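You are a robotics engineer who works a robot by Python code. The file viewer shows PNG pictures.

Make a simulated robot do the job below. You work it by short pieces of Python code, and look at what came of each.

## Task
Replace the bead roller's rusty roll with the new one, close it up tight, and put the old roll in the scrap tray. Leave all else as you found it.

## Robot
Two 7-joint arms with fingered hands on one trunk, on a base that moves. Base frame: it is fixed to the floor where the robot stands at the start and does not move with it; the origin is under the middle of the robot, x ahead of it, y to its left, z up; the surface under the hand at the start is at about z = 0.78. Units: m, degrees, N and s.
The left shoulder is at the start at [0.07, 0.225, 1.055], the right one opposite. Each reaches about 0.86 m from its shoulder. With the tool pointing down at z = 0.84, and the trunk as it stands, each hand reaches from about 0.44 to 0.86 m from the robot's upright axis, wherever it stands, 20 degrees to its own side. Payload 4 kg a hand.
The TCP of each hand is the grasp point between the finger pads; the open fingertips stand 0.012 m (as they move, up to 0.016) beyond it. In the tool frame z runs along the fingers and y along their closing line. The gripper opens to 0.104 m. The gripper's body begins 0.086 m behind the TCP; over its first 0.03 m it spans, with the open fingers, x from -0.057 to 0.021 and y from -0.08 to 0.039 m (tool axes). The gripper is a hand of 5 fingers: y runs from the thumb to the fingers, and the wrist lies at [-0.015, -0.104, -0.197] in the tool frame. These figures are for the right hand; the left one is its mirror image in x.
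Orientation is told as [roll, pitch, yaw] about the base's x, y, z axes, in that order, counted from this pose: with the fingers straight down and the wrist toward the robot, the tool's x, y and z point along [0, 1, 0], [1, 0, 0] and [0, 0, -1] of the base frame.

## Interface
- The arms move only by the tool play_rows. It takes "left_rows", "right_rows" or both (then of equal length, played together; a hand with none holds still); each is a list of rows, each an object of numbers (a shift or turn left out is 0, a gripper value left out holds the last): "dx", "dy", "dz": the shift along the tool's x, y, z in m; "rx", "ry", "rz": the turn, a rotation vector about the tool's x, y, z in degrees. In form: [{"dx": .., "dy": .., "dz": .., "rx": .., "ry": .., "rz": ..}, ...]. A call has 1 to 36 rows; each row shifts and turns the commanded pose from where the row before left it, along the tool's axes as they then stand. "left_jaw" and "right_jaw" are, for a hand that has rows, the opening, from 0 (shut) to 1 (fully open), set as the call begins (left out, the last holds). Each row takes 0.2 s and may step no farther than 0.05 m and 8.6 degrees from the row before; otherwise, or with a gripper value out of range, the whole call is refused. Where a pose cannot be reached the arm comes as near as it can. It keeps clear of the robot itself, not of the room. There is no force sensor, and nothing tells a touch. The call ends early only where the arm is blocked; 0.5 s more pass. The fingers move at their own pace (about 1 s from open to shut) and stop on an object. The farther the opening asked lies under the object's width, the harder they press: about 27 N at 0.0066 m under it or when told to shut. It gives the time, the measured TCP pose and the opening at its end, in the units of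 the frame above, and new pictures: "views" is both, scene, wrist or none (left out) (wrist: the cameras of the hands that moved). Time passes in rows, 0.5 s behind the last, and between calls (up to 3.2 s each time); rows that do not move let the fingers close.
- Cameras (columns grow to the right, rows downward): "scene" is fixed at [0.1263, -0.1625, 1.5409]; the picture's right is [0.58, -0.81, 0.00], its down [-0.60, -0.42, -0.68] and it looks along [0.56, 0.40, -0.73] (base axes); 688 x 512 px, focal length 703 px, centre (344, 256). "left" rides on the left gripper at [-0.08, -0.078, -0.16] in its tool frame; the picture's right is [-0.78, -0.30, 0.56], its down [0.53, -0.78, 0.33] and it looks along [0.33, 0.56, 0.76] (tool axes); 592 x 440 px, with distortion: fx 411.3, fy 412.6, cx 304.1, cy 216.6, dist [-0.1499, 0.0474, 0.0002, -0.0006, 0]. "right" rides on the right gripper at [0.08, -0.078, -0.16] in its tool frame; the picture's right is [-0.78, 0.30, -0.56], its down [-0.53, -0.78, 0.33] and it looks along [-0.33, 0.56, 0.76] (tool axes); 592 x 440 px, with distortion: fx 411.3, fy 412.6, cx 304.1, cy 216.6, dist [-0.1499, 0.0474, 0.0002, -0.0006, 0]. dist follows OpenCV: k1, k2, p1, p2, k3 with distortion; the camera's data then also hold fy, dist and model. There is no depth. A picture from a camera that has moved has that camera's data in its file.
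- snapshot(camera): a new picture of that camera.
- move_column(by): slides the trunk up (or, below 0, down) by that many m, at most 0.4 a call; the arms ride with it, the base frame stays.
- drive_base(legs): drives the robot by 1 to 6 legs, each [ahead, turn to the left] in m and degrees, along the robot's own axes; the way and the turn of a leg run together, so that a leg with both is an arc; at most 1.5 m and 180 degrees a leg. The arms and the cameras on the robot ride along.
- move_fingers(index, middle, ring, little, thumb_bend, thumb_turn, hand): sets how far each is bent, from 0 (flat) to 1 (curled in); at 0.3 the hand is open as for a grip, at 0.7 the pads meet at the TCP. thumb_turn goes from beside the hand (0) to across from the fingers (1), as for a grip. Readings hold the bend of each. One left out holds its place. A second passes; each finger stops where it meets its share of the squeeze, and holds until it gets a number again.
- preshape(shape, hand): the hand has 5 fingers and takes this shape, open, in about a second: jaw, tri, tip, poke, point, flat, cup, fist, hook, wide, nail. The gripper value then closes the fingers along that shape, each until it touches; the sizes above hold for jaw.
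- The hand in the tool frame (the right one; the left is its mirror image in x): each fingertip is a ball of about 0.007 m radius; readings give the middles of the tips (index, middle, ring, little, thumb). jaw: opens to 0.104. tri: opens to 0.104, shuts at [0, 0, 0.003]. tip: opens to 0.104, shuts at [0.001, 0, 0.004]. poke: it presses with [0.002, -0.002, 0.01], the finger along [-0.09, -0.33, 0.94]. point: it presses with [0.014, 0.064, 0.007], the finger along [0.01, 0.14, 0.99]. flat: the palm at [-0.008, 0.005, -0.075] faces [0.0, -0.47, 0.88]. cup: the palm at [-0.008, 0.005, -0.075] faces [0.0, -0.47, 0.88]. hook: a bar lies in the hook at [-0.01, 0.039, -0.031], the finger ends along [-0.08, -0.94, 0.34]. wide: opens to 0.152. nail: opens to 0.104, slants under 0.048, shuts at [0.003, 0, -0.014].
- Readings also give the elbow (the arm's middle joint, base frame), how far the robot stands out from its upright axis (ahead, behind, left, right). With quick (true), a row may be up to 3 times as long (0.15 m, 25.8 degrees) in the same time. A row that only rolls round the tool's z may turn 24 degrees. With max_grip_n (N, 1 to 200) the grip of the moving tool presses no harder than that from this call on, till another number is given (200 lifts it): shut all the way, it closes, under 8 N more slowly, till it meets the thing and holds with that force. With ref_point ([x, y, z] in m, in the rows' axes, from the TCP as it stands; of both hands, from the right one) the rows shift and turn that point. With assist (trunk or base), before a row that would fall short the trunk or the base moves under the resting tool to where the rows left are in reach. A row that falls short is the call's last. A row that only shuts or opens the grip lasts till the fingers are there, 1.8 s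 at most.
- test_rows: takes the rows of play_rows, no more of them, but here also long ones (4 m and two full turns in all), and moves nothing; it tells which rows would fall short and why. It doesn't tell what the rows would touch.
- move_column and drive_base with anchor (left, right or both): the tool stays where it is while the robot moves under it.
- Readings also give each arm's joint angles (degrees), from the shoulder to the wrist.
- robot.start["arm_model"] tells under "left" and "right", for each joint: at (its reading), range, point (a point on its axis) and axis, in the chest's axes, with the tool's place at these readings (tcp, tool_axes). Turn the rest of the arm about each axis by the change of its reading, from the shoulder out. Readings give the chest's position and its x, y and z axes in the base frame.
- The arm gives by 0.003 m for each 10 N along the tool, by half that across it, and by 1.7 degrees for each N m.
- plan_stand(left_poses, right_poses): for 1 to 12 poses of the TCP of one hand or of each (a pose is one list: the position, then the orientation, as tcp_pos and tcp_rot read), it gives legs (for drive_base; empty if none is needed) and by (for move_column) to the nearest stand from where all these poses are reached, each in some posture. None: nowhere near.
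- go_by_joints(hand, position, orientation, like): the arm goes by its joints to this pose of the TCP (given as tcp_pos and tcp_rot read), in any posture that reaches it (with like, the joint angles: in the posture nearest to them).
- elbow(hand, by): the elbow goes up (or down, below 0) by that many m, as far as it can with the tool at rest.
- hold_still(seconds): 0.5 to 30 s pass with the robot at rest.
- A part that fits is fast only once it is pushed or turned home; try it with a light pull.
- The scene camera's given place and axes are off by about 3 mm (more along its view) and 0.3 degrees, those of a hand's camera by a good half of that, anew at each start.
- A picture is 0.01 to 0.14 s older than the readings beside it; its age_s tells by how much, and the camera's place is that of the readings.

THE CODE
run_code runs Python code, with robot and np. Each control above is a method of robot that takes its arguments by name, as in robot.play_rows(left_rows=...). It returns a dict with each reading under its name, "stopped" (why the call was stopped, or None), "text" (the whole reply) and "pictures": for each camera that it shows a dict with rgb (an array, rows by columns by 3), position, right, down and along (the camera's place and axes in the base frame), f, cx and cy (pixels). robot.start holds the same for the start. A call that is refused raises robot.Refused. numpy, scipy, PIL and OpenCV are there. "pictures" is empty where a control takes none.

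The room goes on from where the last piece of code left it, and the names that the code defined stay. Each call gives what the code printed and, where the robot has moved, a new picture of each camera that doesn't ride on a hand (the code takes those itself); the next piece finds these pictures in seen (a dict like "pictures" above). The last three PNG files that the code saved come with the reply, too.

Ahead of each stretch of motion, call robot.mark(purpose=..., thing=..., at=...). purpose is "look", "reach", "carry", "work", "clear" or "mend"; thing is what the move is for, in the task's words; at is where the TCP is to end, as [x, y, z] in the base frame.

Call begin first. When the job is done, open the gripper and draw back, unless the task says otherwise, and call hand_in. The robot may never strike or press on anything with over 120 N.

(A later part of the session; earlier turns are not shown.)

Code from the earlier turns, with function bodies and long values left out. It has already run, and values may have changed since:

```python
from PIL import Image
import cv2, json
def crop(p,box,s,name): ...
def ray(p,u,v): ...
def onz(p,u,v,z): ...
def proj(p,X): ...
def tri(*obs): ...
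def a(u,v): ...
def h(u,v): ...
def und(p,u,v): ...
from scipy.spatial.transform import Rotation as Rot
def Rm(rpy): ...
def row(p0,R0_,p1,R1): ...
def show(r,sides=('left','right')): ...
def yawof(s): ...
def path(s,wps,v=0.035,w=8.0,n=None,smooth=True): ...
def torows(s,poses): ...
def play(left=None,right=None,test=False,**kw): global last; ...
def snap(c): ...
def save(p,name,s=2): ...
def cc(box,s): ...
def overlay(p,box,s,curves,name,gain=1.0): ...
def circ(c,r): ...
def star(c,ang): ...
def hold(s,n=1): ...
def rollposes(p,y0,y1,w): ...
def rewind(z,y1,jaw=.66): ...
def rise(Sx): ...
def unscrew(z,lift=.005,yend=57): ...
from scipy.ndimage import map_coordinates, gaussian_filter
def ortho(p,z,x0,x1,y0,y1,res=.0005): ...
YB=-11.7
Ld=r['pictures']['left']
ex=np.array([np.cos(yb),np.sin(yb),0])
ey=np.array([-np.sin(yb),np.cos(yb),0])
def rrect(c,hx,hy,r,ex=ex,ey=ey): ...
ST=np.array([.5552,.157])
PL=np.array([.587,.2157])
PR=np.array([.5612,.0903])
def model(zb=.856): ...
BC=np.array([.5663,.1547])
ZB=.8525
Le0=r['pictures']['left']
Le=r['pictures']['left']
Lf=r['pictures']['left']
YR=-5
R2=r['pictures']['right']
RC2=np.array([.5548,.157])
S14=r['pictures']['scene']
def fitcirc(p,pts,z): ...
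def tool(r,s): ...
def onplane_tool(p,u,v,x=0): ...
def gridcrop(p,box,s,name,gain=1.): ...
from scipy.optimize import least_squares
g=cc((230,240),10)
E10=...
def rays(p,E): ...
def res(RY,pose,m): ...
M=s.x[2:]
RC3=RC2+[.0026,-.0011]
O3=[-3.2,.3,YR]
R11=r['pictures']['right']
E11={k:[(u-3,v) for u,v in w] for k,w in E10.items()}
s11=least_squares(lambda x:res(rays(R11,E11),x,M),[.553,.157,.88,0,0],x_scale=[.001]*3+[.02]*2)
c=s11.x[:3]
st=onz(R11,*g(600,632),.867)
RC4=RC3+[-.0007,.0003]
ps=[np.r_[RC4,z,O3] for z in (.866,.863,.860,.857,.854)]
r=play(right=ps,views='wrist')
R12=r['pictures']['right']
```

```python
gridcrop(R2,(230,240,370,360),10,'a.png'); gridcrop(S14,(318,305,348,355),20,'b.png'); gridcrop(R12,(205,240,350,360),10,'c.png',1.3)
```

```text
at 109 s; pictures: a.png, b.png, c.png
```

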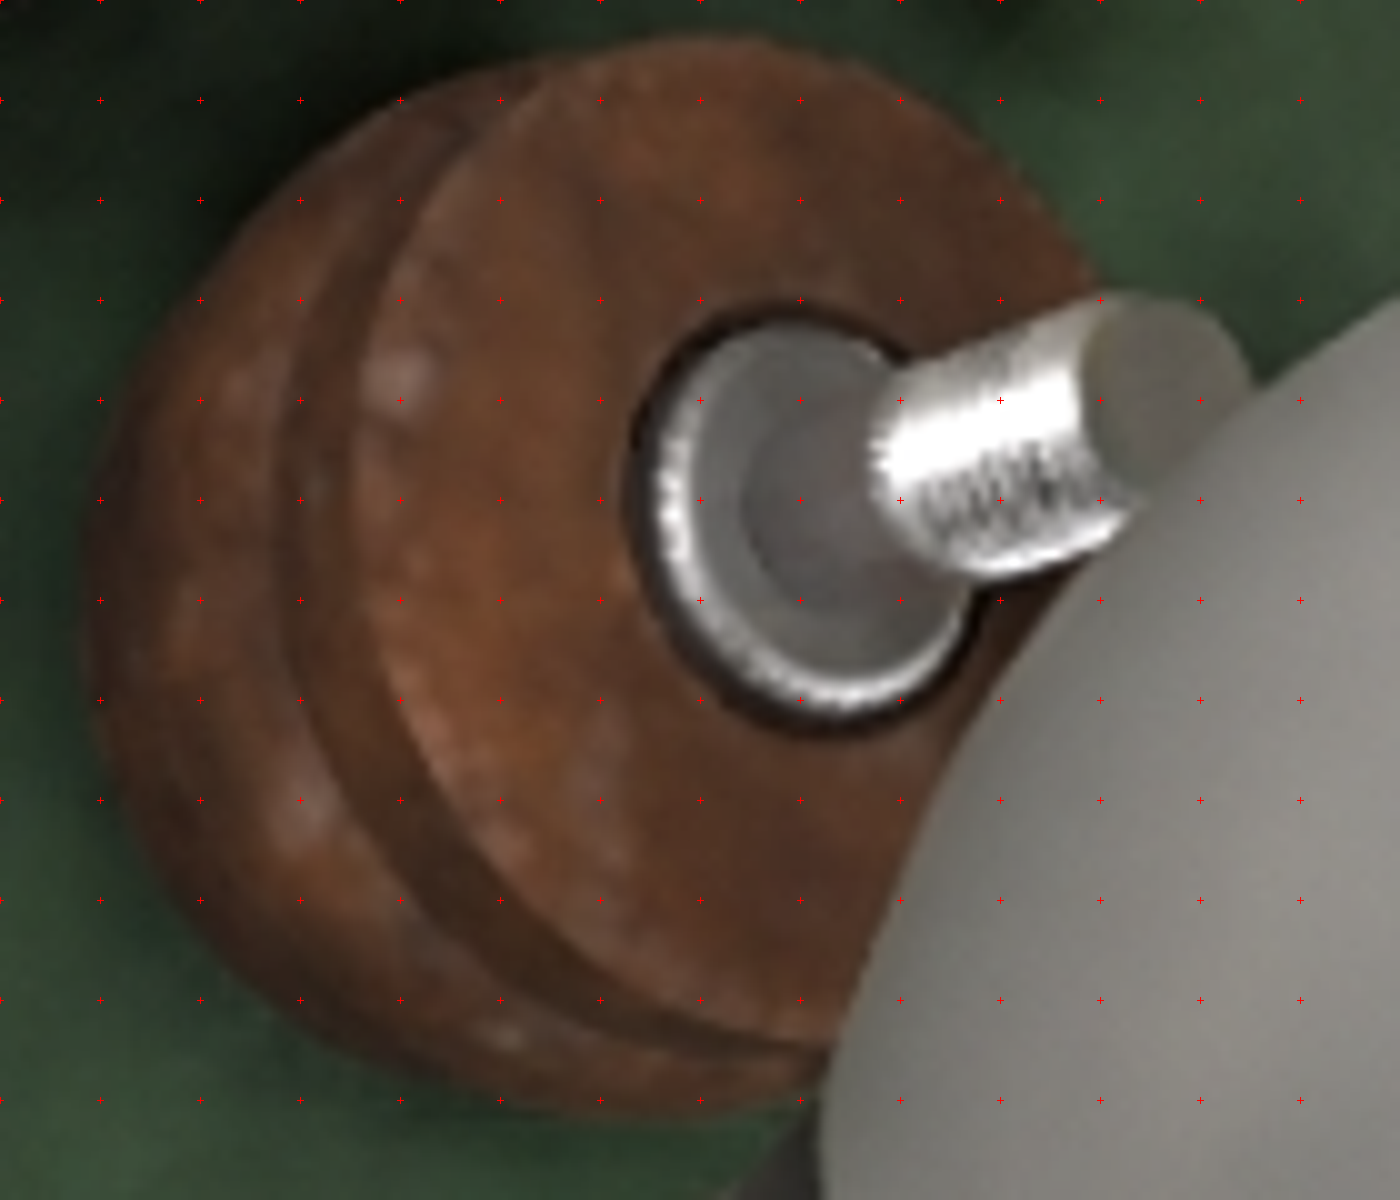

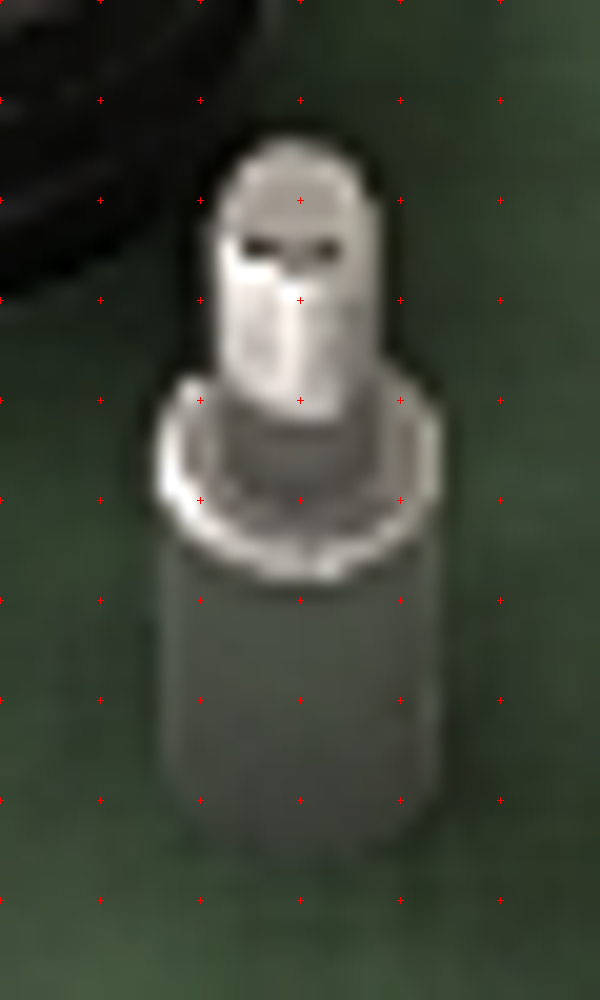

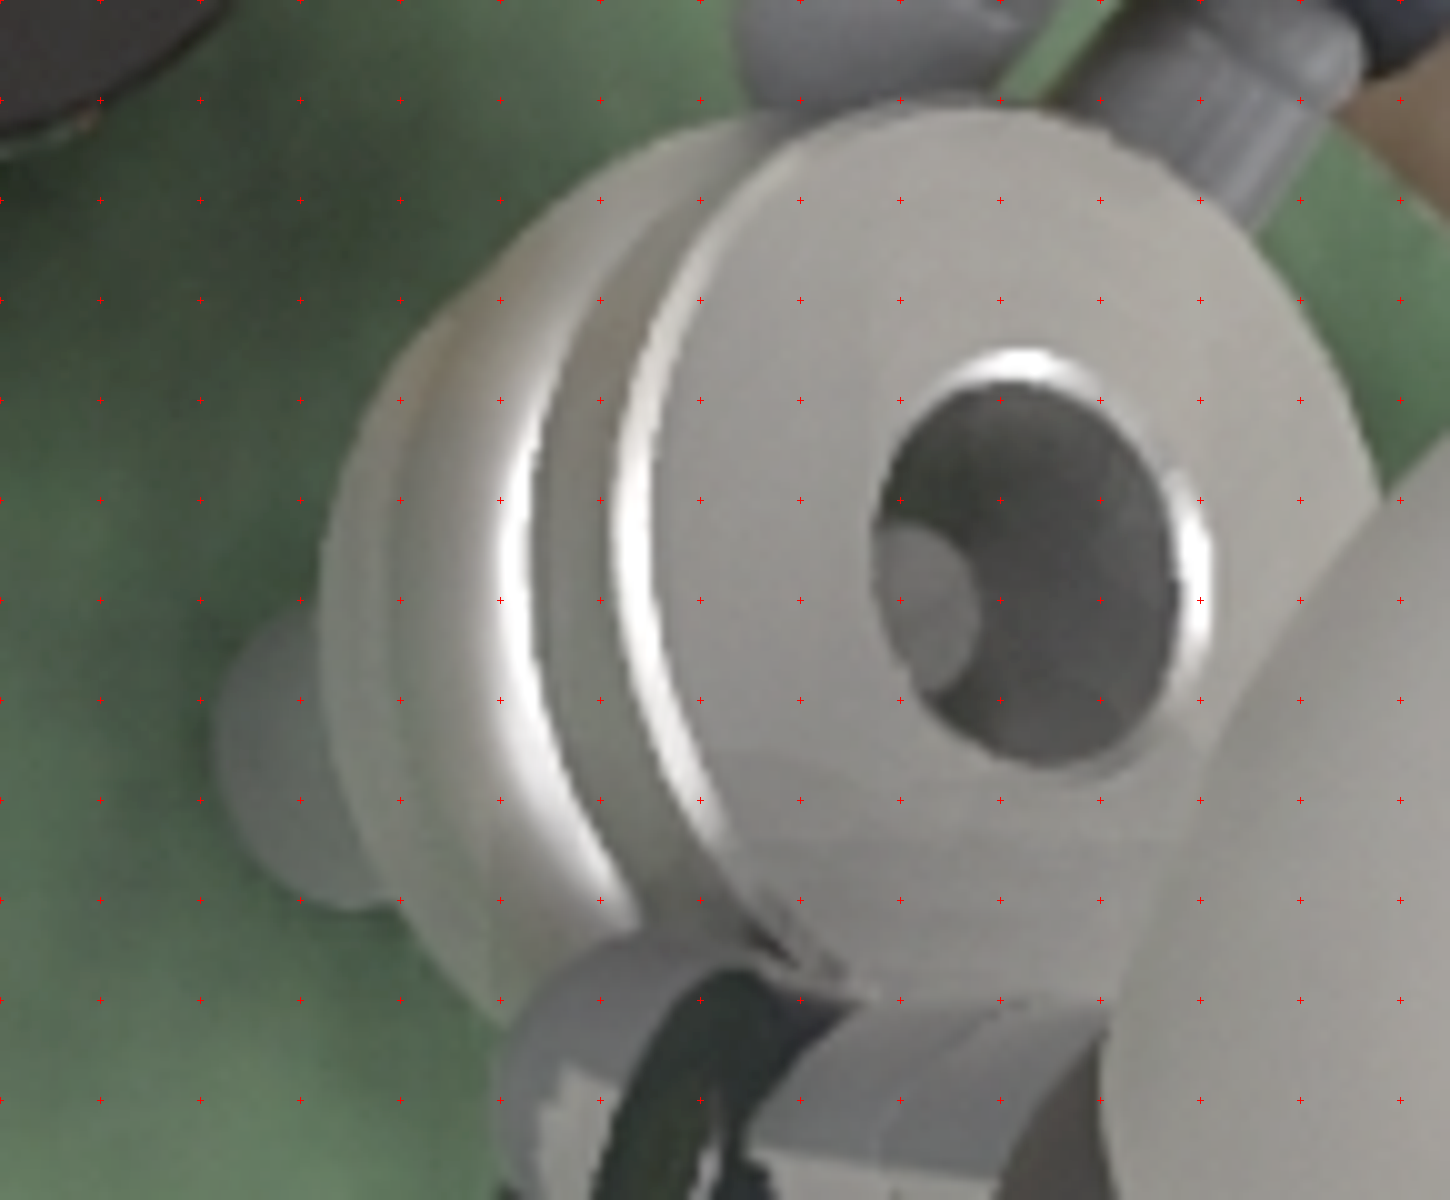

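```python
def zon(p,u,v,xy):
    o,d=ray(p,u,v); t=(np.array(xy)-o[:2])@d[:2]/(d[:2]@d[:2]); X=o+d*t; return X[2],np.linalg.norm(X[:2]-xy)
E2=dict(far=[(730,35),(850,62),(950,118),(1050,215)],near=[(500,108),(400,245),(355,400),(355,560),(400,730),(500,885),(600,965),(700,1015)],
 crease=[(400,155),(300,330),(272,500),(300,720),(400,895),(500,980),(600,1035),(700,1058)],bore=[(790,295),(620,470),(650,620),(730,712),(840,745),(950,685)])
s2=least_squares(lambda x:res(rays(R2,E2),np.r_[x,0,0],M),[.553,.157,.84],x_scale=.001); print('old top',s2.x,np.abs(s2.fun).max())
xy=s2.x[:2]; print('shoulder',zon(R2,*g(828,512),xy),'stud',zon(R2,*g(1167,398),xy))
g2=cc((205,240),10)
E12=dict(far=[(980,107),(1100,130),(1200,187),(1300,300),(1350,395),(1380,485)],near=[(750,172),(700,238),(650,335),(612,520),(625,670),(660,780),(700,845)],
 crease=[(650,232),(600,292),(555,385),(530,550),(545,700),(590,820),(635,895)],bore=[(1020,345),(868,540),(890,665),(1070,785),(1213,590),(1190,480),(1130,400)])
E12={k:[(u-250,v) for u,v in w] for k,w in E12.items()}
s12=least_squares(lambda x:res(rays(R12,E12),x,M),[.553,.157,.874,0,0],x_scale=[.001]*3+[.02]*2); print('new',s12.x[:3],np.degrees(s12.x[3:]),np.abs(s12.fun).max())
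bot=[(450,300),(400,355),(350,450),(320,560),(322,700),(350,820),(400,915),(450,978)]
Rr=Rot.from_rotvec([*s12.x[3:],0]).as_matrix()
for hh in(.028,.029,.030,.031):
    o=[]
    for q in bot:
        oo,d=ray(R12,*g2(*q)); oo=Rr.T@(oo-s12.x[:3]); d=Rr.T@d; X=oo+d*(-hh-oo[2])/d[2]; o.append(np.hypot(*X[:2]))
    print(hh,np.array(o))
foot=[(270,630),(225,690),(212,750),(230,830),(280,887),(340,908)]
for zs in(.862,.864,.866,.868):
    st=onz(R12,*g2(910,608),zs); Q=np.array([onz(R12,*g2(*q),zs-.0555)[:2] for q in foot])
    f=least_squares(lambda c:np.linalg.norm(Q-c,axis=1)-.008,st[:2]).x
    print(zs,'stud',st[:2],'foot',f)
print('bottom centre',s12.x[:3]-.03*Rr[:,2],'pin',onz(R12,*h(0,0),.857)[:0])
```

```text
old top [0.5531 0.1584 0.843 ] 0.3398406664728536
shoulder (np.float64(0.8443918218846317), np.float64(8.627847826870059e-05)) stud (np.float64(0.8672657340852757), np.float64(0.00011563617266194663))
new [0.5547 0.1544 0.8727] [-0.3235 -1.4644] 0.27796495956908945
0.028 [0.0222 0.0223 0.0223 0.0225 0.0225 0.0228 0.0228 0.0228]
0.029 [0.022  0.022  0.0219 0.022  0.022  0.0223 0.0223 0.0224]
0.03 [0.0218 0.0217 0.0215 0.0216 0.0215 0.0218 0.0218 0.022 ]
0.031 [0.0217 0.0215 0.0211 0.0211 0.021  0.0212 0.0214 0.0216]
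0.862 stud [0.5544 0.1542] foot [0.5532 0.1551]
0.864 stud [0.5535 0.1554] foot [0.5527 0.1559]
0.866 stud [0.5527 0.1566] foot [0.5521 0.1568]
0.868 stud [0.5518 0.1578] foot [0.5515 0.1576]
bottom centre [0.5554 0.1543 0.8427] pin []
at 109 s; pictures: none, as the robot has not moved
```

```python
robot.mark(purpose='mend',thing='new roll (centre it on the post)',at=[.5549,.1581,.859])
RC5=RC4+[-.0018,.0019]
ps=[np.r_[RC4,.862,O3],np.r_[RC4,.8665,O3],np.r_[RC5,.8665,O3],np.r_[RC5,.865,O3],np.r_[RC5,.862,O3],np.r_[RC5,.859,O3]]
r=play(right=ps,views='wrist'); R13=r['pictures']['right']; gridcrop(R13,(205,240,350,360),8,'a.png')
```

```text
t 110.0 stopped None
right [0.5553, 0.16, 0.8582] [-3.5, 0.5, -4.8] open 0.0351 cmd [0.5549 0.1581 0.859 ] [-3.2  0.3 -5. ]
  tips [[0.0088, 0.0249, 0.0037], [-0.008, 0.0275, 0.0037], [-0.0252, -0.0037, -0.0653], [-0.0378, -0.0045, -0.0697], [-0.0002, -0.0284, 0.0033]] bend [0.56, 0.54, 1.0, 1.0, 0.55, 1.0]
  q [92.7, -11.3, -92.9, 71.1, -123.1, 89.0, -92.9] elbow [0.3904, -0.1411, 1.0682]
at 110 s; pictures: scene, a.png
```

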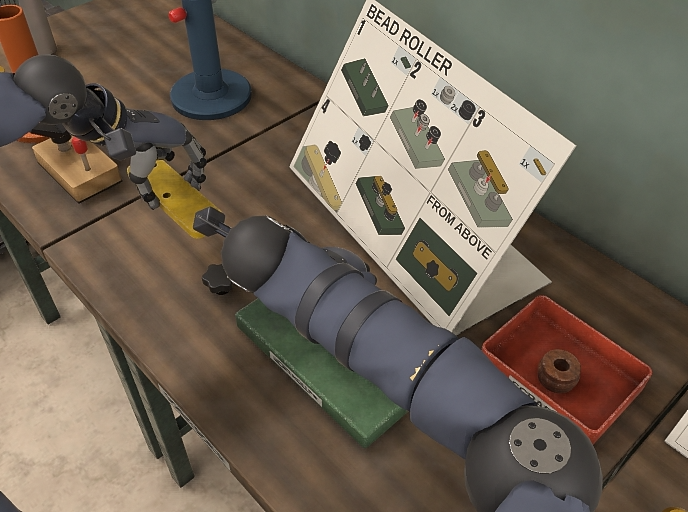

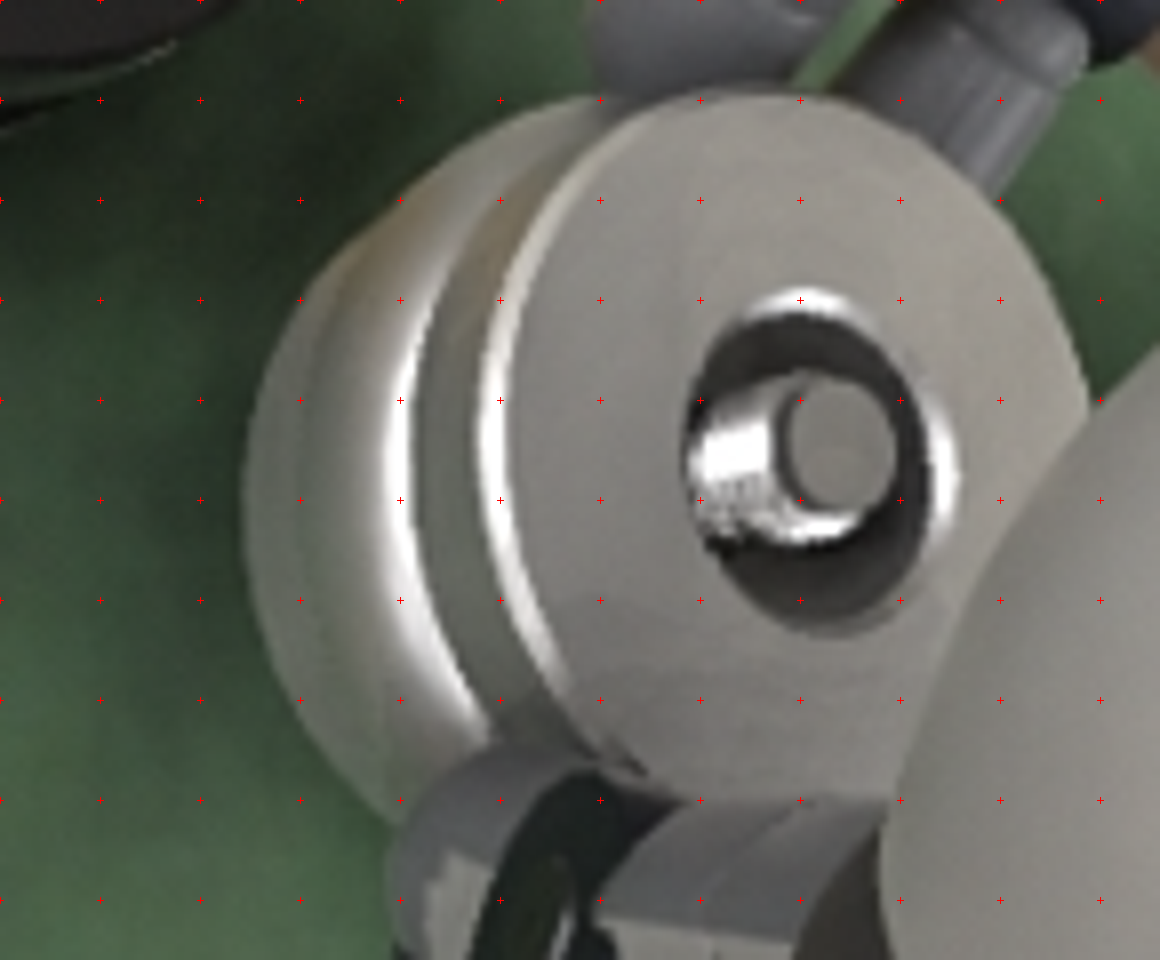

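```python
robot.mark(purpose='carry',thing='new roll',at=[*RC5,.833])
ps=[np.r_[RC5,z,O3] for z in (.855,.849,.843,.838,.835,.833)]
r=play(right=ps,views='wrist'); R14=r['pictures']['right']; gridcrop(R14,(225,240,370,360),8,'a.png'); save(R14,'b.png')
```

```text
t 111.5 stopped None
right [0.556, 0.1585, 0.8354] [-3.4, 0.5, -4.9] open 0.0351 cmd [0.5549 0.1581 0.833 ] [-3.2  0.3 -5. ]
  tips [[0.0088, 0.0249, 0.0037], [-0.008, 0.0275, 0.0037], [-0.0252, -0.0037, -0.0653], [-0.0378, -0.0045, -0.0697], [0.0012, -0.0295, 0.0025]] bend [0.56, 0.55, 1.0, 1.0, 0.55, 1.0]
  q [90.7, -11.4, -94.9, 71.0, -124.6, 87.3, -91.5] elbow [0.3878, -0.1404, 1.0592]
at 111 s; pictures: scene, a.png, b.png
```

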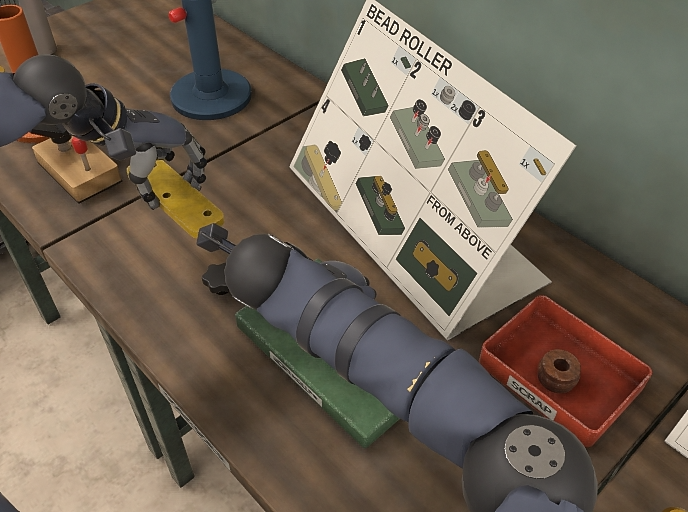

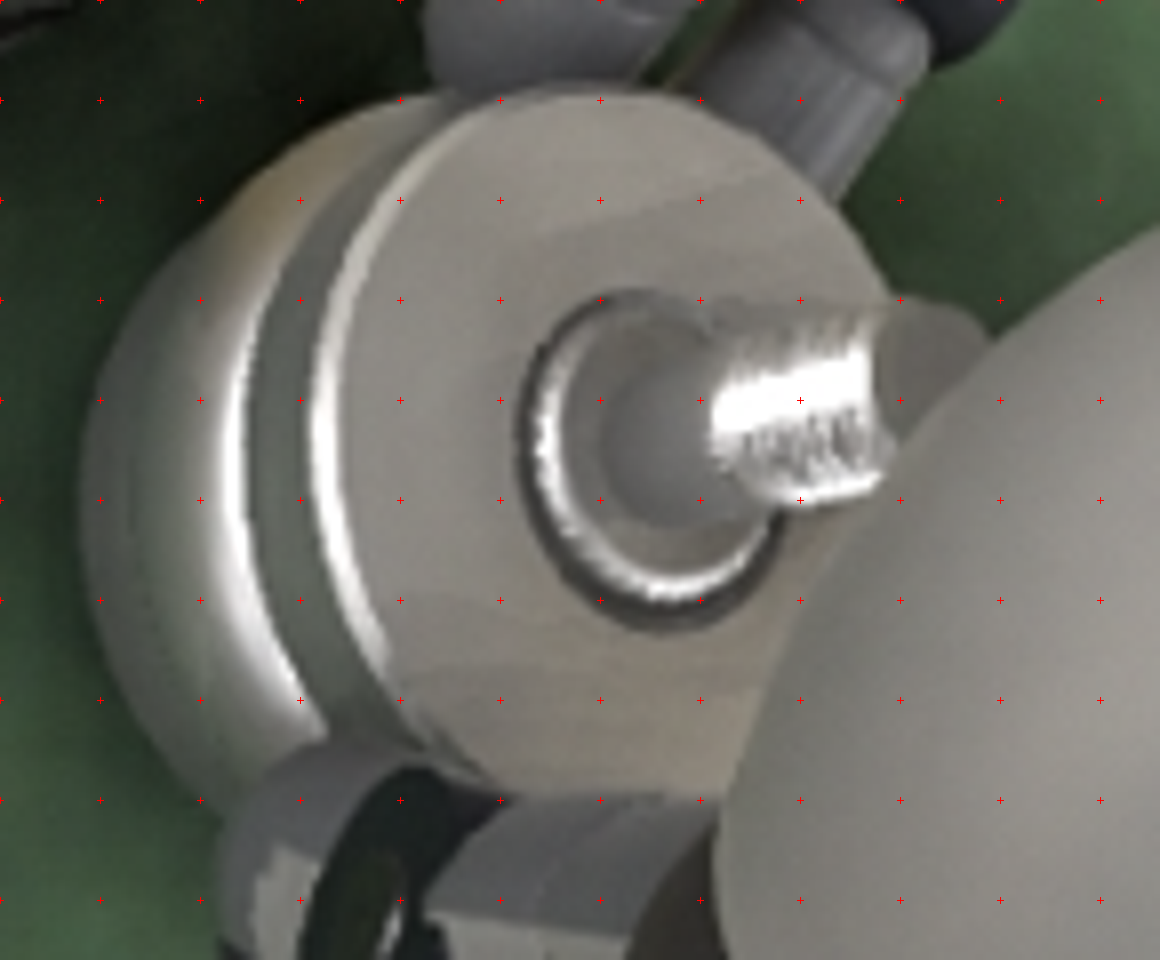

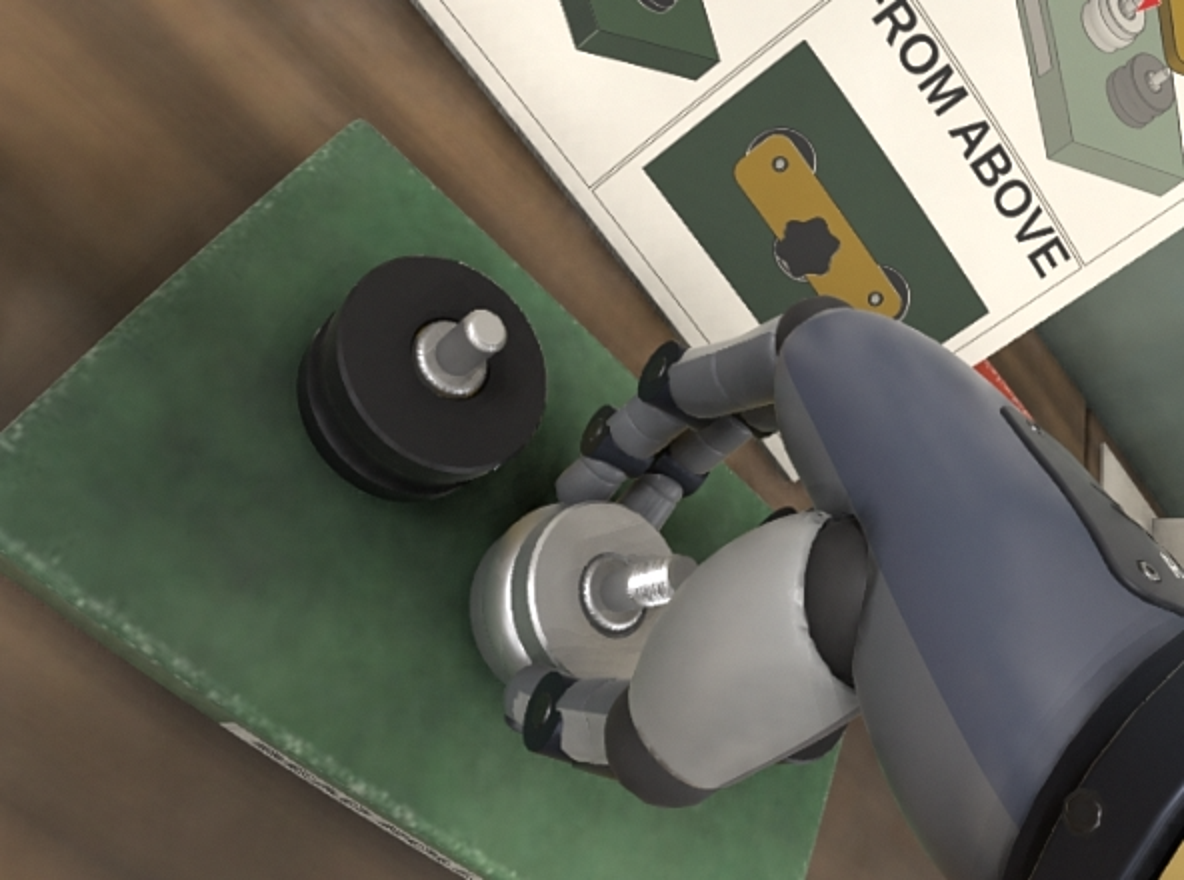

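```python
Lh=snap('left')
robot.mark(purpose='clear',thing='new roll',at=[.52,-.14,.96])
r=play(right=hold('right',2),right_jaw=.72)
r=play(right=path('right',[([*RC5,.915],YR),([.54,.04,.94],-3)],n=8))
robot.mark(purpose='carry',thing='yellow bridge (right hand draws back)',at=[*BC,ZB])
pr=path('right',[([.52,-.14,.96],0)],n=8)
pl=hold('left',1)+path('left',[([*BC,.908],YB),([*BC,.887],YB)],n=12)
r=play(left=pl,right=pr,views='both'); Li=r['pictures']['left']; S15=r['pictures']['scene']
save(Li,'a.png'); crop(S15,(265,245,425,390),7,'c.png')
bx=(180,140,530,420)
Image.fromarray(np.vstack([np.hstack([np.array(crop(x,bx,2,'b.png')) for x in y]) for y in((Le,Lf),(Lh,Li))])).save('b.png')
```

```text
t 113.0 stopped None
right [0.5546, 0.1595, 0.834] [-3.4, 0.4, -4.9] open 0.0751 cmd [0.5549 0.1581 0.833 ] [-3.2  0.3 -5. ]
  tips [[0.0082, 0.0449, 0.0038], [-0.0087, 0.0437, 0.0039], [-0.0249, -0.0061, -0.0559], [-0.0369, -0.0083, -0.0631], [0.0002, -0.0457, 0.0032]] bend [0.41, 0.41, 0.96, 0.97, 0.41, 0.99]
  q [90.6, -11.5, -95.0, 70.9, -124.6, 87.1, -91.6] elbow [0.3889, -0.1405, 1.057]
t 115.1 stopped None
right [0.5387, 0.0373, 0.9396] [0.1, -0.1, -3.3] open 0.0751 cmd [0.54 0.04 0.94] [ 0.  0. -3.]
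  tips [[0.0082, 0.0449, 0.0038], [-0.0087, 0.0437, 0.0039], [-0.0249, -0.0061, -0.0559], [-0.0359, -0.0091, -0.0617], [0.0002, -0.0457, 0.0032]] bend [0.41, 0.41, 0.95, 0.96, 0.41, 0.99]
  q [98.8, 12.8, -85.2, 98.2, -117.8, 93.9, -93.7] elbow [0.3948, -0.2794, 1.1017]
t 118.8 stopped None
left [0.5672, 0.1557, 0.8894] [-0.1, 0.0, -11.6] open 0.0384 cmd [0.5663 0.1547 0.887 ] [  0.    0.  -11.7]
  tips [[-0.0093, 0.0289, 0.004], [0.0079, 0.0297, 0.0042], [0.0264, -0.0045, -0.0663], [0.0369, -0.005, -0.071], [-0.001, -0.0289, 0.0036]] bend [0.53, 0.53, 1.0, 1.0, 0.55, 1.0]
  q [113.2, 45.4, -113.4, 110.4, 70.3, -56.7, 61.6] elbow [0.2991, 0.447, 1.1458]
right [0.5192, -0.1393, 0.9601] [0.0, -0.2, -0.2] open 0.0751 cmd [ 0.52 -0.14  0.96] [0. 0. 0.]
  tips [[0.0082, 0.0449, 0.0038], [-0.0087, 0.0437, 0.0039], [-0.0249, -0.0061, -0.0559], [-0.0359, -0.0091, -0.0617], [0.0002, -0.0457, 0.0032]] bend [0.41, 0.41, 0.95, 0.96, 0.41, 0.99]
  q [98.8, 44.8, -80.7, 117.9, -112.8, 89.5, -108.4] elbow [0.3166, -0.4421, 1.0933]
at 119 s; pictures: scene, a.png, c.png, b.png
```

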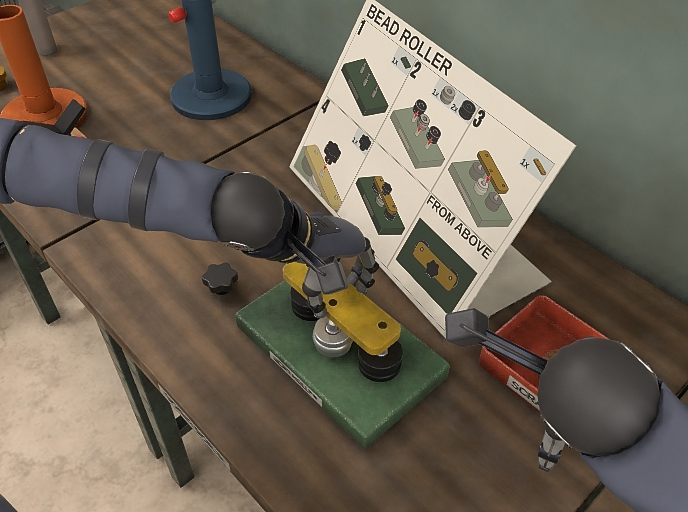

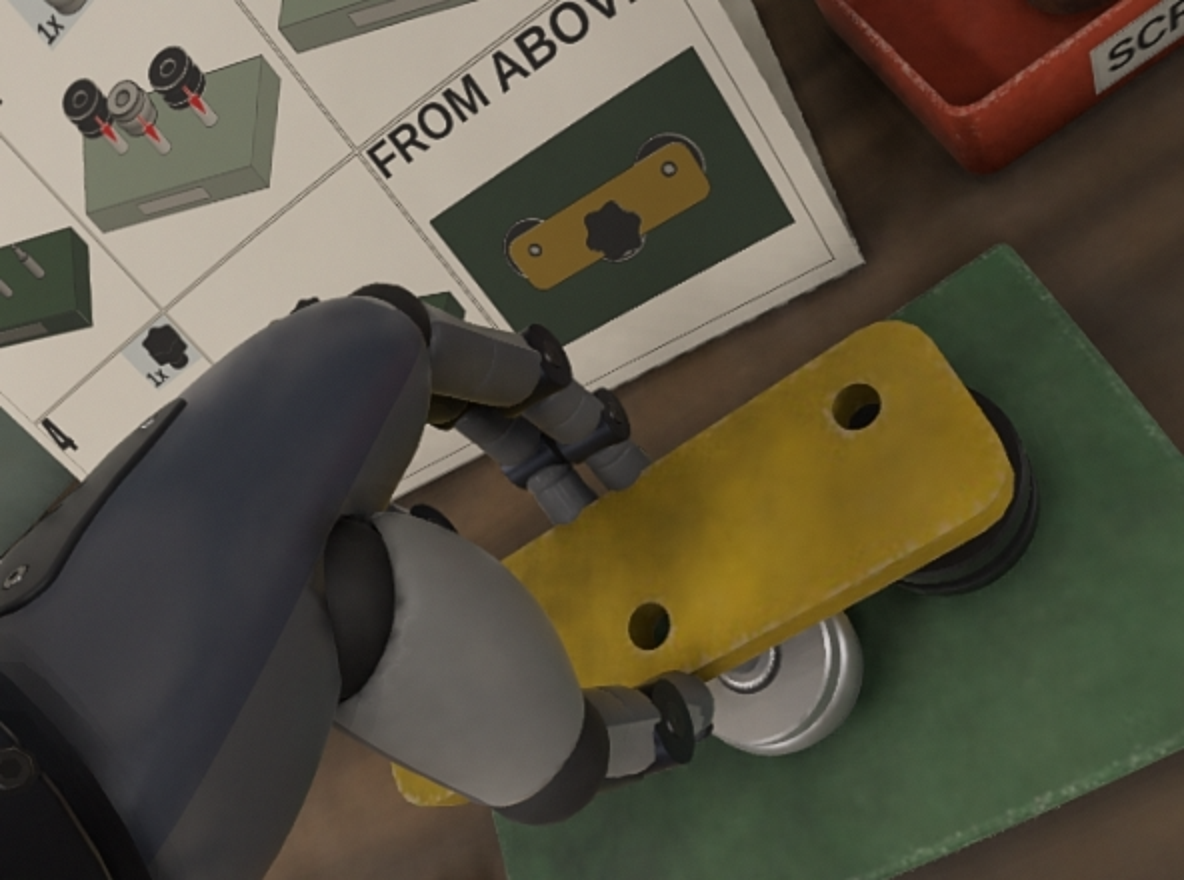

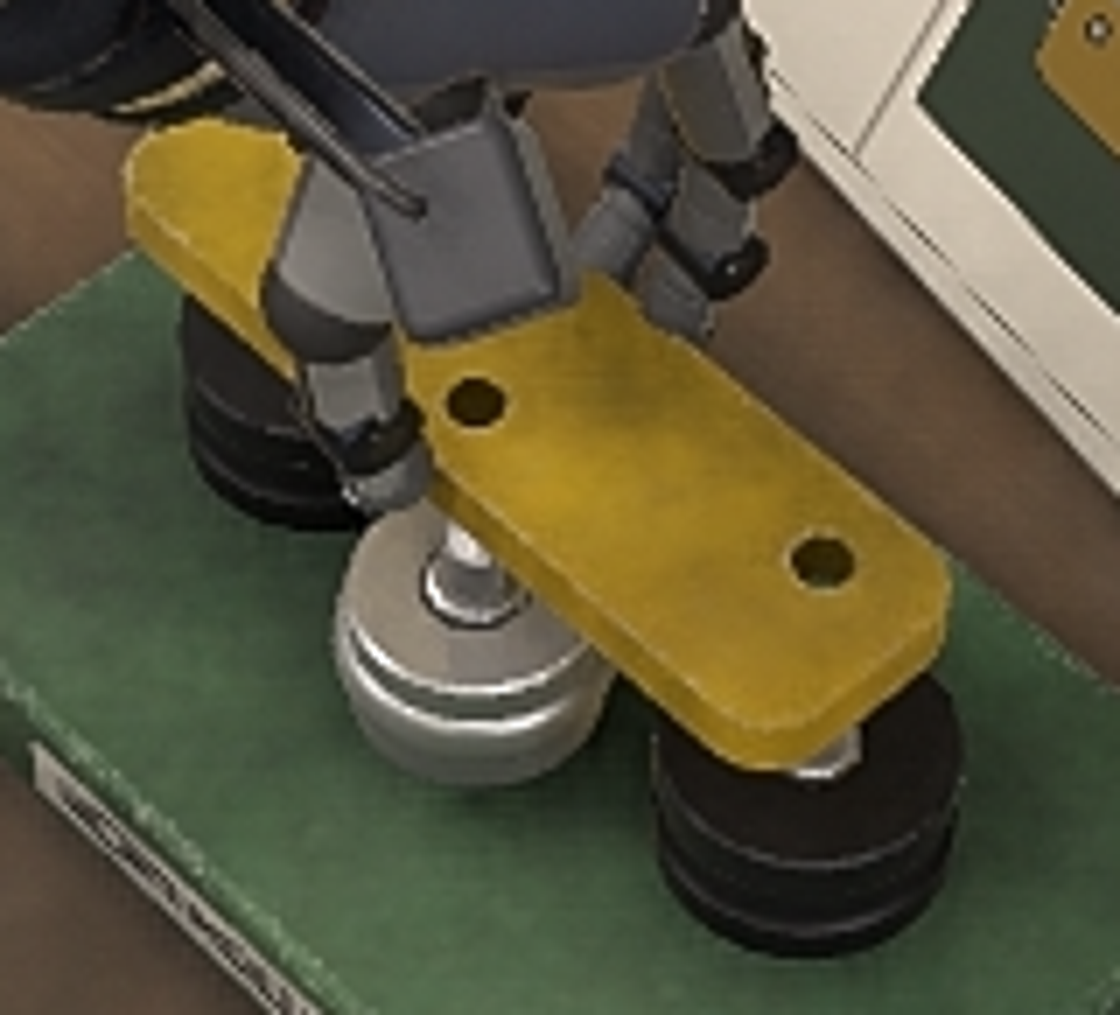

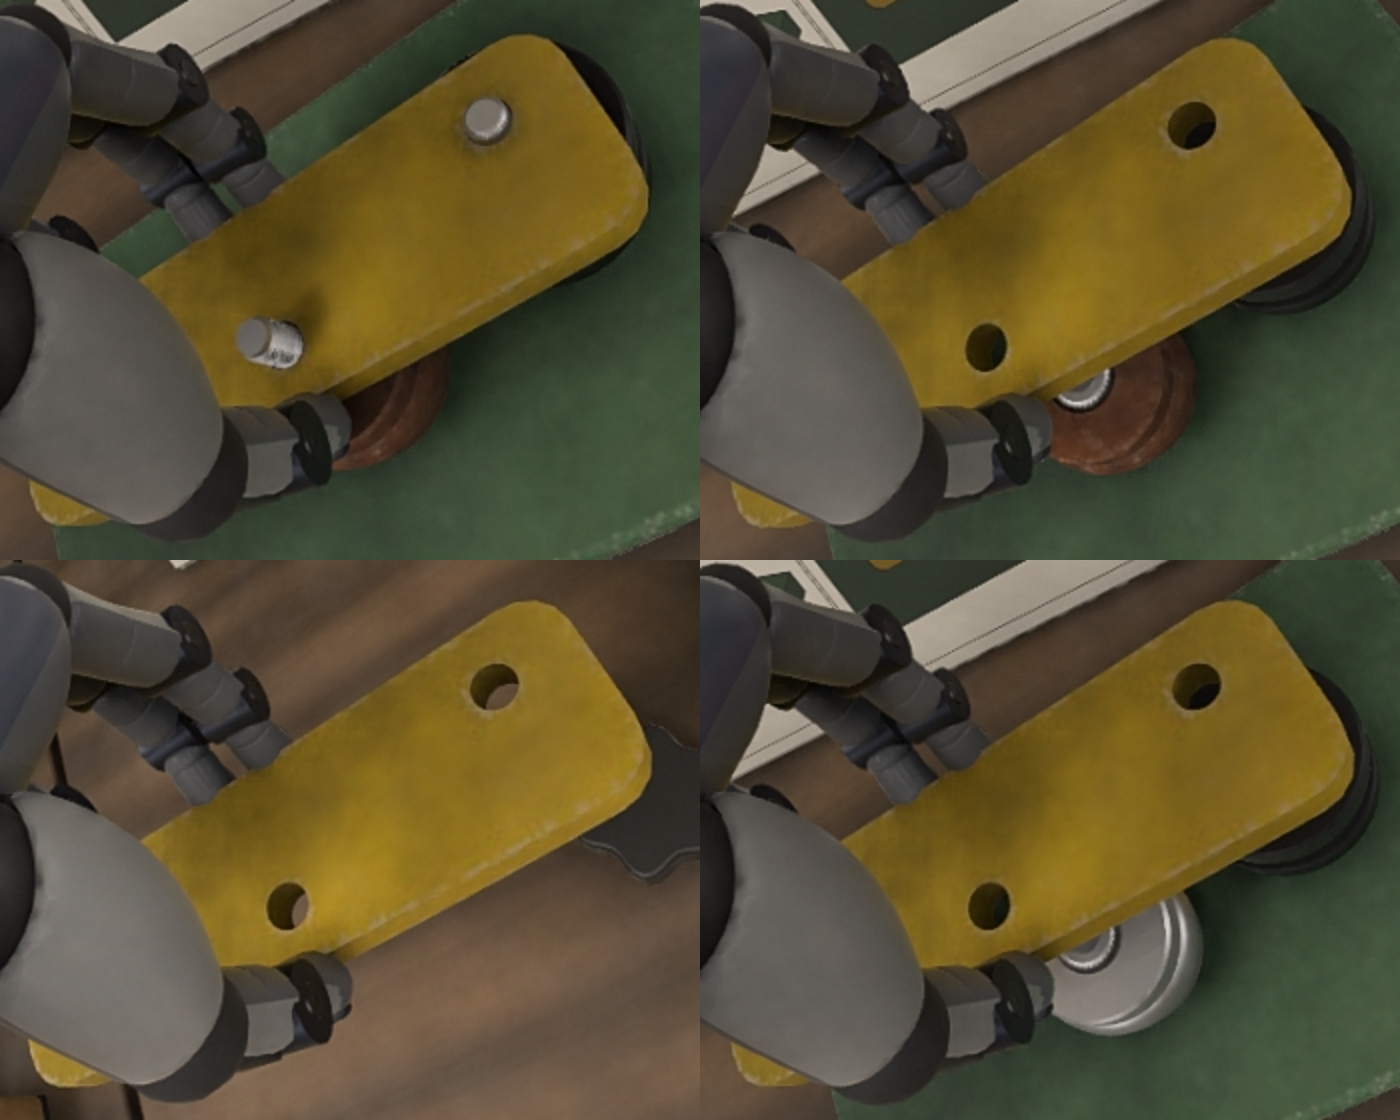

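```python
def yel(p):
    x=p['rgb'].astype(float); return gaussian_filter(x[...,0]-x[...,2],.6)
def samp(I,uv): return map_coordinates(I,[uv[...,1],uv[...,0]],order=3,mode='nearest')
def edges(p,X,N,I,w=7,thr=30):
    uv=proj(p,X); nn=proj(p,X+N*.001)-uv; tn=proj(p,X+np.cross([0,0,1],N)*.001)-uv
    tn/=np.linalg.norm(tn,axis=1)[:,None]; m=np.c_[tn[:,1],-tn[:,0]]; m*=np.sign((m*nn).sum(1))[:,None]
    t=np.arange(-w,w+.01,.1); pr=samp(I,uv[:,None]+t[None,:,None]*m[:,None]); gd=-np.gradient(pr,axis=1)*10
    k=gd.argmax(1); ok=(gd.max(1)>thr/3)&(k>3)&(k<len(t)-4)
    return uv+t[k][:,None]*m,m,ok
def outline():
    c=np.array([.5655,.1545,.855]); X=rrect(c,.024,.085,.011); T=np.gradient(X,axis=0); N=np.c_[T[:,1],-T[:,0],0*T[:,0]]; N/=np.linalg.norm(N,axis=1)[:,None]
    return X,N
X0,N0=outline()
vis=((Le['position']-X0)*N0).sum(1)>0
X0[vis,2]-=.012
e,m,ok=edges(Le,X0,N0,yel(Le),w=6)
loc=(X0-[.5655,.1545,0]); ly=loc@ey; lx=loc@ex
free=((lx>0)&((ly<-.025)|((ly>.022)&(ly<.035))))|((lx<0)&(ly<-.04))|((lx<-.008)&(ly>.074))
ok&=free
Xr=np.array([onz(Le,*q,z) for q,z in zip(e[ok],X0[ok,2])]); Nr=N0[ok]
def fitbridge(p,dz):
    c=np.array([.5655,.1545,.855]); x=np.r_[0,0,dz,0,0,0]; I=yel(p)
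    T=lambda x,X:Rot.from_rotvec(x[3:]).apply(X-c)+c+x[:3]
    for it in range(3):
        e,m,k=edges(p,T(x,Xr),Nr,I,w=6 if it==0 else 3)
        s=least_squares(lambda x:((proj(p,T(x,Xr))-e)*m).sum(1)[k],x,loss='soft_l1',f_scale=.3,x_scale=[.001]*3+[.01]*3); x=s.x
    print('n',k.sum(),'rms',s.fun.std().round(2),'shift mm',x[:3]*1000,'rot',np.degrees(x[3:]))
    H_=np.array([[*PL,.843],[*ST,.843],[*PR,.843]]); print((T(x,H_)-H_)*1000); return x,T
for p,dz in((Le0,0),(Lf,.034),(Li,.035)): xb,T=fitbridge(p,dz)
overlay(Li,(180,140,530,420),4,[T(xb,Xr)],'a.png')
# camera pose check on fixed things
def camfix(ref,p,boxes):
    G=lambda q:cv2.cvtColor(q['rgb'],cv2.COLOR_RGB2GRAY).astype(np.float32)
    out=[]
    for X in boxes:
        X=np.array(X); A=ortho(ref,X[2],X[0]-.012,X[0]+.012,X[1]-.012,X[1]+.012,.0001); B=ortho(p,X[2],X[0]-.016,X[0]+.016,X[1]-.016,X[1]+.016,.0001)
        mm=cv2.matchTemplate(B,A,cv2.TM_CCOEFF_NORMED); i,j=np.unravel_index(mm.argmax(),mm.shape); out.append([(40-i)*.1,(40-j)*.1,mm.max()])
    return np.array(out)
FX=[[.6115,.0155,.809],[.6575,.044,.79]]
for p in(Ld,Lf,Li): print(camfix(Le,p,FX))
```

```text
n 113 rms 0.12 shift mm [-0.0784 -0.0454  0.0956] rot [ 0.0042 -0.1123  0.0447]
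[[-0.1027 -0.0278  0.1422]
 [-0.0568 -0.0526  0.0756]
 [-0.0048 -0.0479  0.0825]]
n 111 rms 0.15 shift mm [ 0.9407  1.082  34.8722] rot [ 0.2895 -0.7144 -0.0887]
[[ 1.1815  1.1077 35.4511]
 [ 1.0949  1.1587 34.7575]
 [ 0.9933  1.1502 34.4946]]
n 112 rms 0.15 shift mm [ 1.5739  2.384  34.1461] rot [ 1.1466 -0.4746  0.0211]
[[ 1.6449  2.618  35.5516]
 [ 1.6725  2.6207 34.1135]
 [ 1.7024  2.6358 32.8287]]
[[0.     0.4    0.9396]
 [0.2    0.2    0.9916]]
[[0.5    0.6    0.947 ]
 [1.     0.5    0.9919]]
[[-0.3     2.4     0.9389]
 [-0.4     2.1     0.9892]]
at 119 s; pictures: a.png
```

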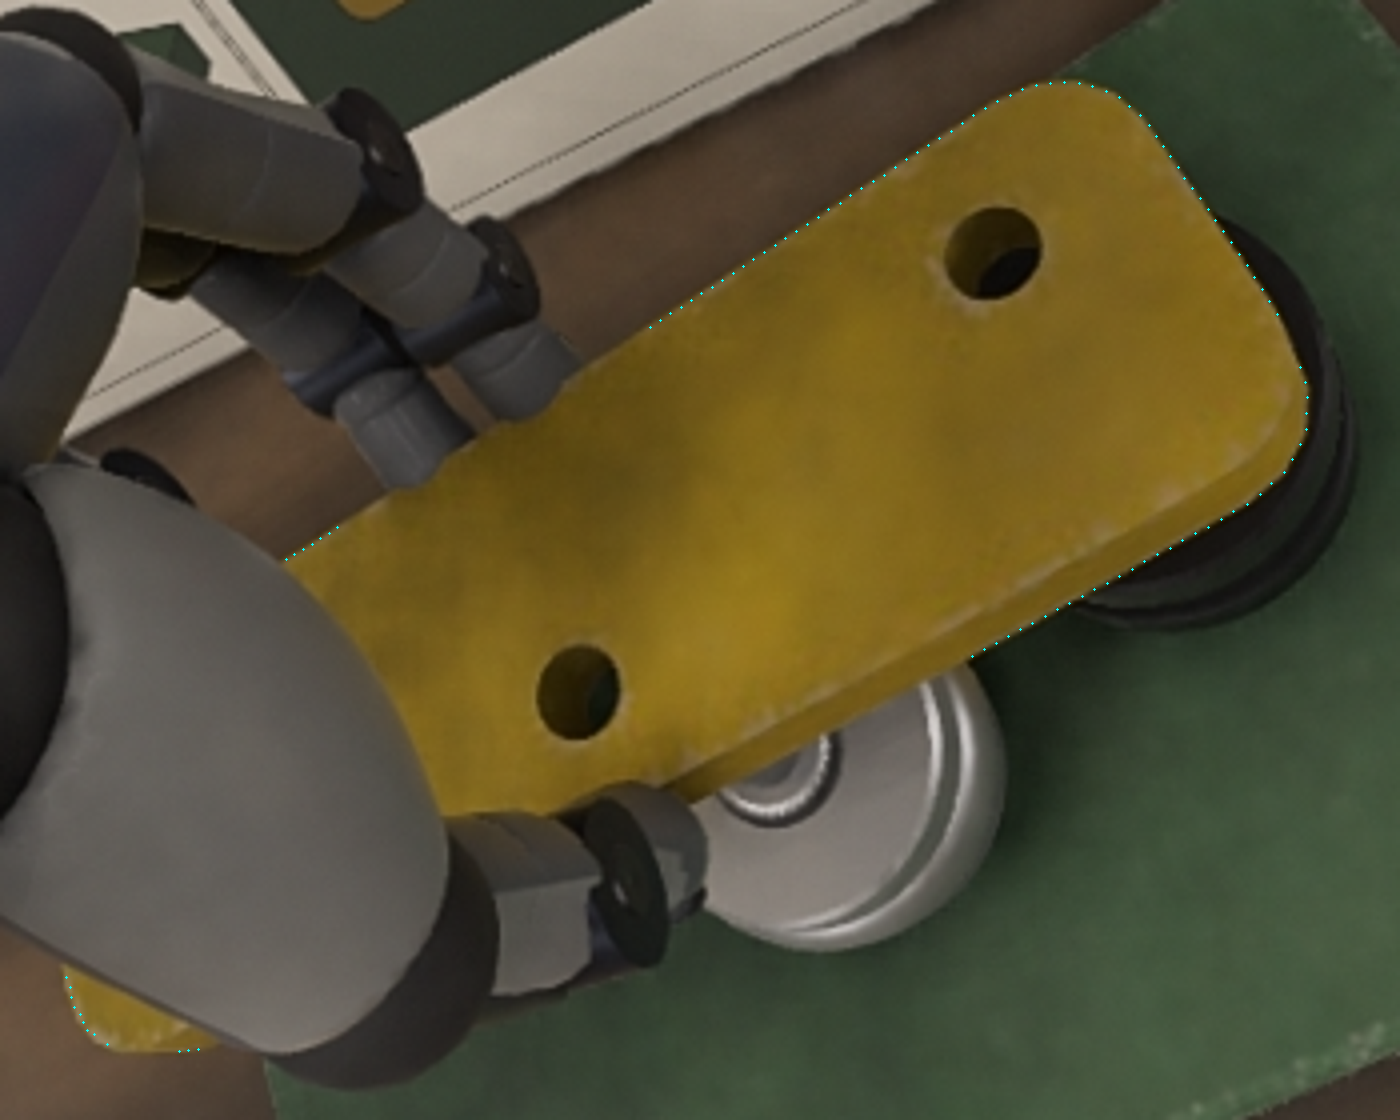

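```python
sh0=np.array([.6555,.0434,.7923]); sn=np.cross(np.array([.8071,.4318,.7944])-sh0,np.array([.7957,-.0073,1.0469])-sh0); sn/=np.linalg.norm(sn)
def onsheet(p,u,v):
    o,d=ray(p,u,v); return o+d*((sh0-o)@sn)/(d@sn)
def gray(p): return cv2.cvtColor(p['rgb'],cv2.COLOR_RGB2GRAY)
def refine(ref,p,X,uv):
    def mk(x):
        Rr=Rot.from_rotvec(x[3:]); q=dict(p); q['position']=p['position']+x[:3]
        for k in('right','down','along'): q[k]=Rr.apply(p[k])
        return q
    s=least_squares(lambda x:np.r_[(proj(mk(x),X)-uv).ravel(),x[:3]*100,x[3:]*30],np.zeros(6),loss='soft_l1',f_scale=.2,x_scale=[.001]*3+[.004]*3)
    print('cam corr mm',s.x[:3]*1000,'deg',np.degrees(s.x[3:]),'rms',s.fun.std().round(2),len(X)); return mk(s.x)
mask=np.zeros((440,592),np.uint8); cv2.fillPoly(mask,[np.int32([[10,10],[360,10],[420,128],[300,180],[270,150],[190,132],[120,160],[60,200],[10,180]])],255)
pts=cv2.goodFeaturesToTrack(gray(Lf),80,.05,8,mask=mask).reshape(-1,2)
X=[onsheet(Lf,*q) for q in pts]
extra=[((499,122),.809),((483,57),.82),((545,28),.805),((493,84),.786),((372,343),.841),((515,250),.82),((470,295),.812),((250,425),.809),((490,418),.809),((570,382),.809),((560,200),.809)]
pts=np.vstack([pts,[e[0] for e in extra]]).astype(np.float32); X=np.array(X+[onz(Lf,*e[0],e[1]) for e in extra])
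nx,st,_=cv2.calcOpticalFlowPyrLK(gray(Lf),gray(Li),pts,None,winSize=(15,15),maxLevel=2)
print((nx-pts)[-11:])
keep=np.r_[np.ones(len(pts)-11,bool),[1,1,1,1,0,1,1,0,1,1,0]].astype(bool)&(st[:,0]>0)
Li2=refine(Lf,Li,X[keep],nx[keep])
xb,T=fitbridge(Li2,.035)
```

```text
[[ 1.8763  1.103 ]
 [ 2.22    1.179 ]
 [ 2.1183  1.182 ]
 [ 3.6223  1.2495]
 [-4.1563 40.4471]
 [ 2.4722  0.1782]
 [ 2.9323  0.6089]
 [ 2.8251  0.3167]
 [ 2.306  -0.1239]
 [ 2.2605  0.4356]
 [ 2.1741  1.4466]]
cam corr mm [-0.3802 -1.0337  1.308 ] deg [ 0.0114 -0.1226 -0.1204] rms 0.17 74
n 112 rms 0.15 shift mm [ 1.6584  1.1877 35.6468] rot [ 1.1608 -0.6857 -0.0862]
[[ 1.8853  1.3831 37.1474]
 [ 1.8064  1.4469 35.5777]
 [ 1.7136  1.4509 34.2975]]
at 119 s; pictures: none, as the robot has not moved
```

```python
BC2=BC+[-.0009,-.0007]; OB=[-1.1,.6,YB]
ps=[np.r_[BC*(1-f)+BC2*f,z,-1.1*f,.6*f,YB] for f,z in((.6,.884),(1,.880),(1,.876),(1,.873),(1,.870))]
r=play(left=ps,views='wrist'); Lj=r['pictures']['left']; crop(Lj,(180,140,530,420),4,'a.png')
xb,T=fitbridge(Lj,.018); print(camfix(Le,Lj,FX))
```

```text
t 120.2 stopped None
left [0.5654, 0.1543, 0.8716] [-1.1, 0.5, -11.8] open 0.0384 cmd [0.5654 0.154  0.87  ] [ -1.1   0.6 -11.7]
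  tips [[-0.0093, 0.0289, 0.004], [0.0079, 0.0297, 0.0042], [0.0264, -0.0045, -0.0663], [0.0369, -0.005, -0.071], [-0.001, -0.0289, 0.0036]] bend [0.53, 0.53, 1.0, 1.0, 0.55, 1.0]
  q [111.0, 45.4, -114.4, 110.3, 68.4, -54.7, 63.0] elbow [0.3018, 0.4461, 1.1381]
n 113 rms 0.13 shift mm [ 0.1425 -0.1361 16.3348] rot [0.5323 0.0442 0.0314]
[[ 0.0999 -0.0155 16.8873]
 [ 0.1319 -0.0304 16.3664]
 [ 0.1681 -0.0243 15.7421]]
[[-0.5     1.      0.9637]
 [-0.6     0.8     0.9942]]
at 120 s; pictures: scene, a.png
```

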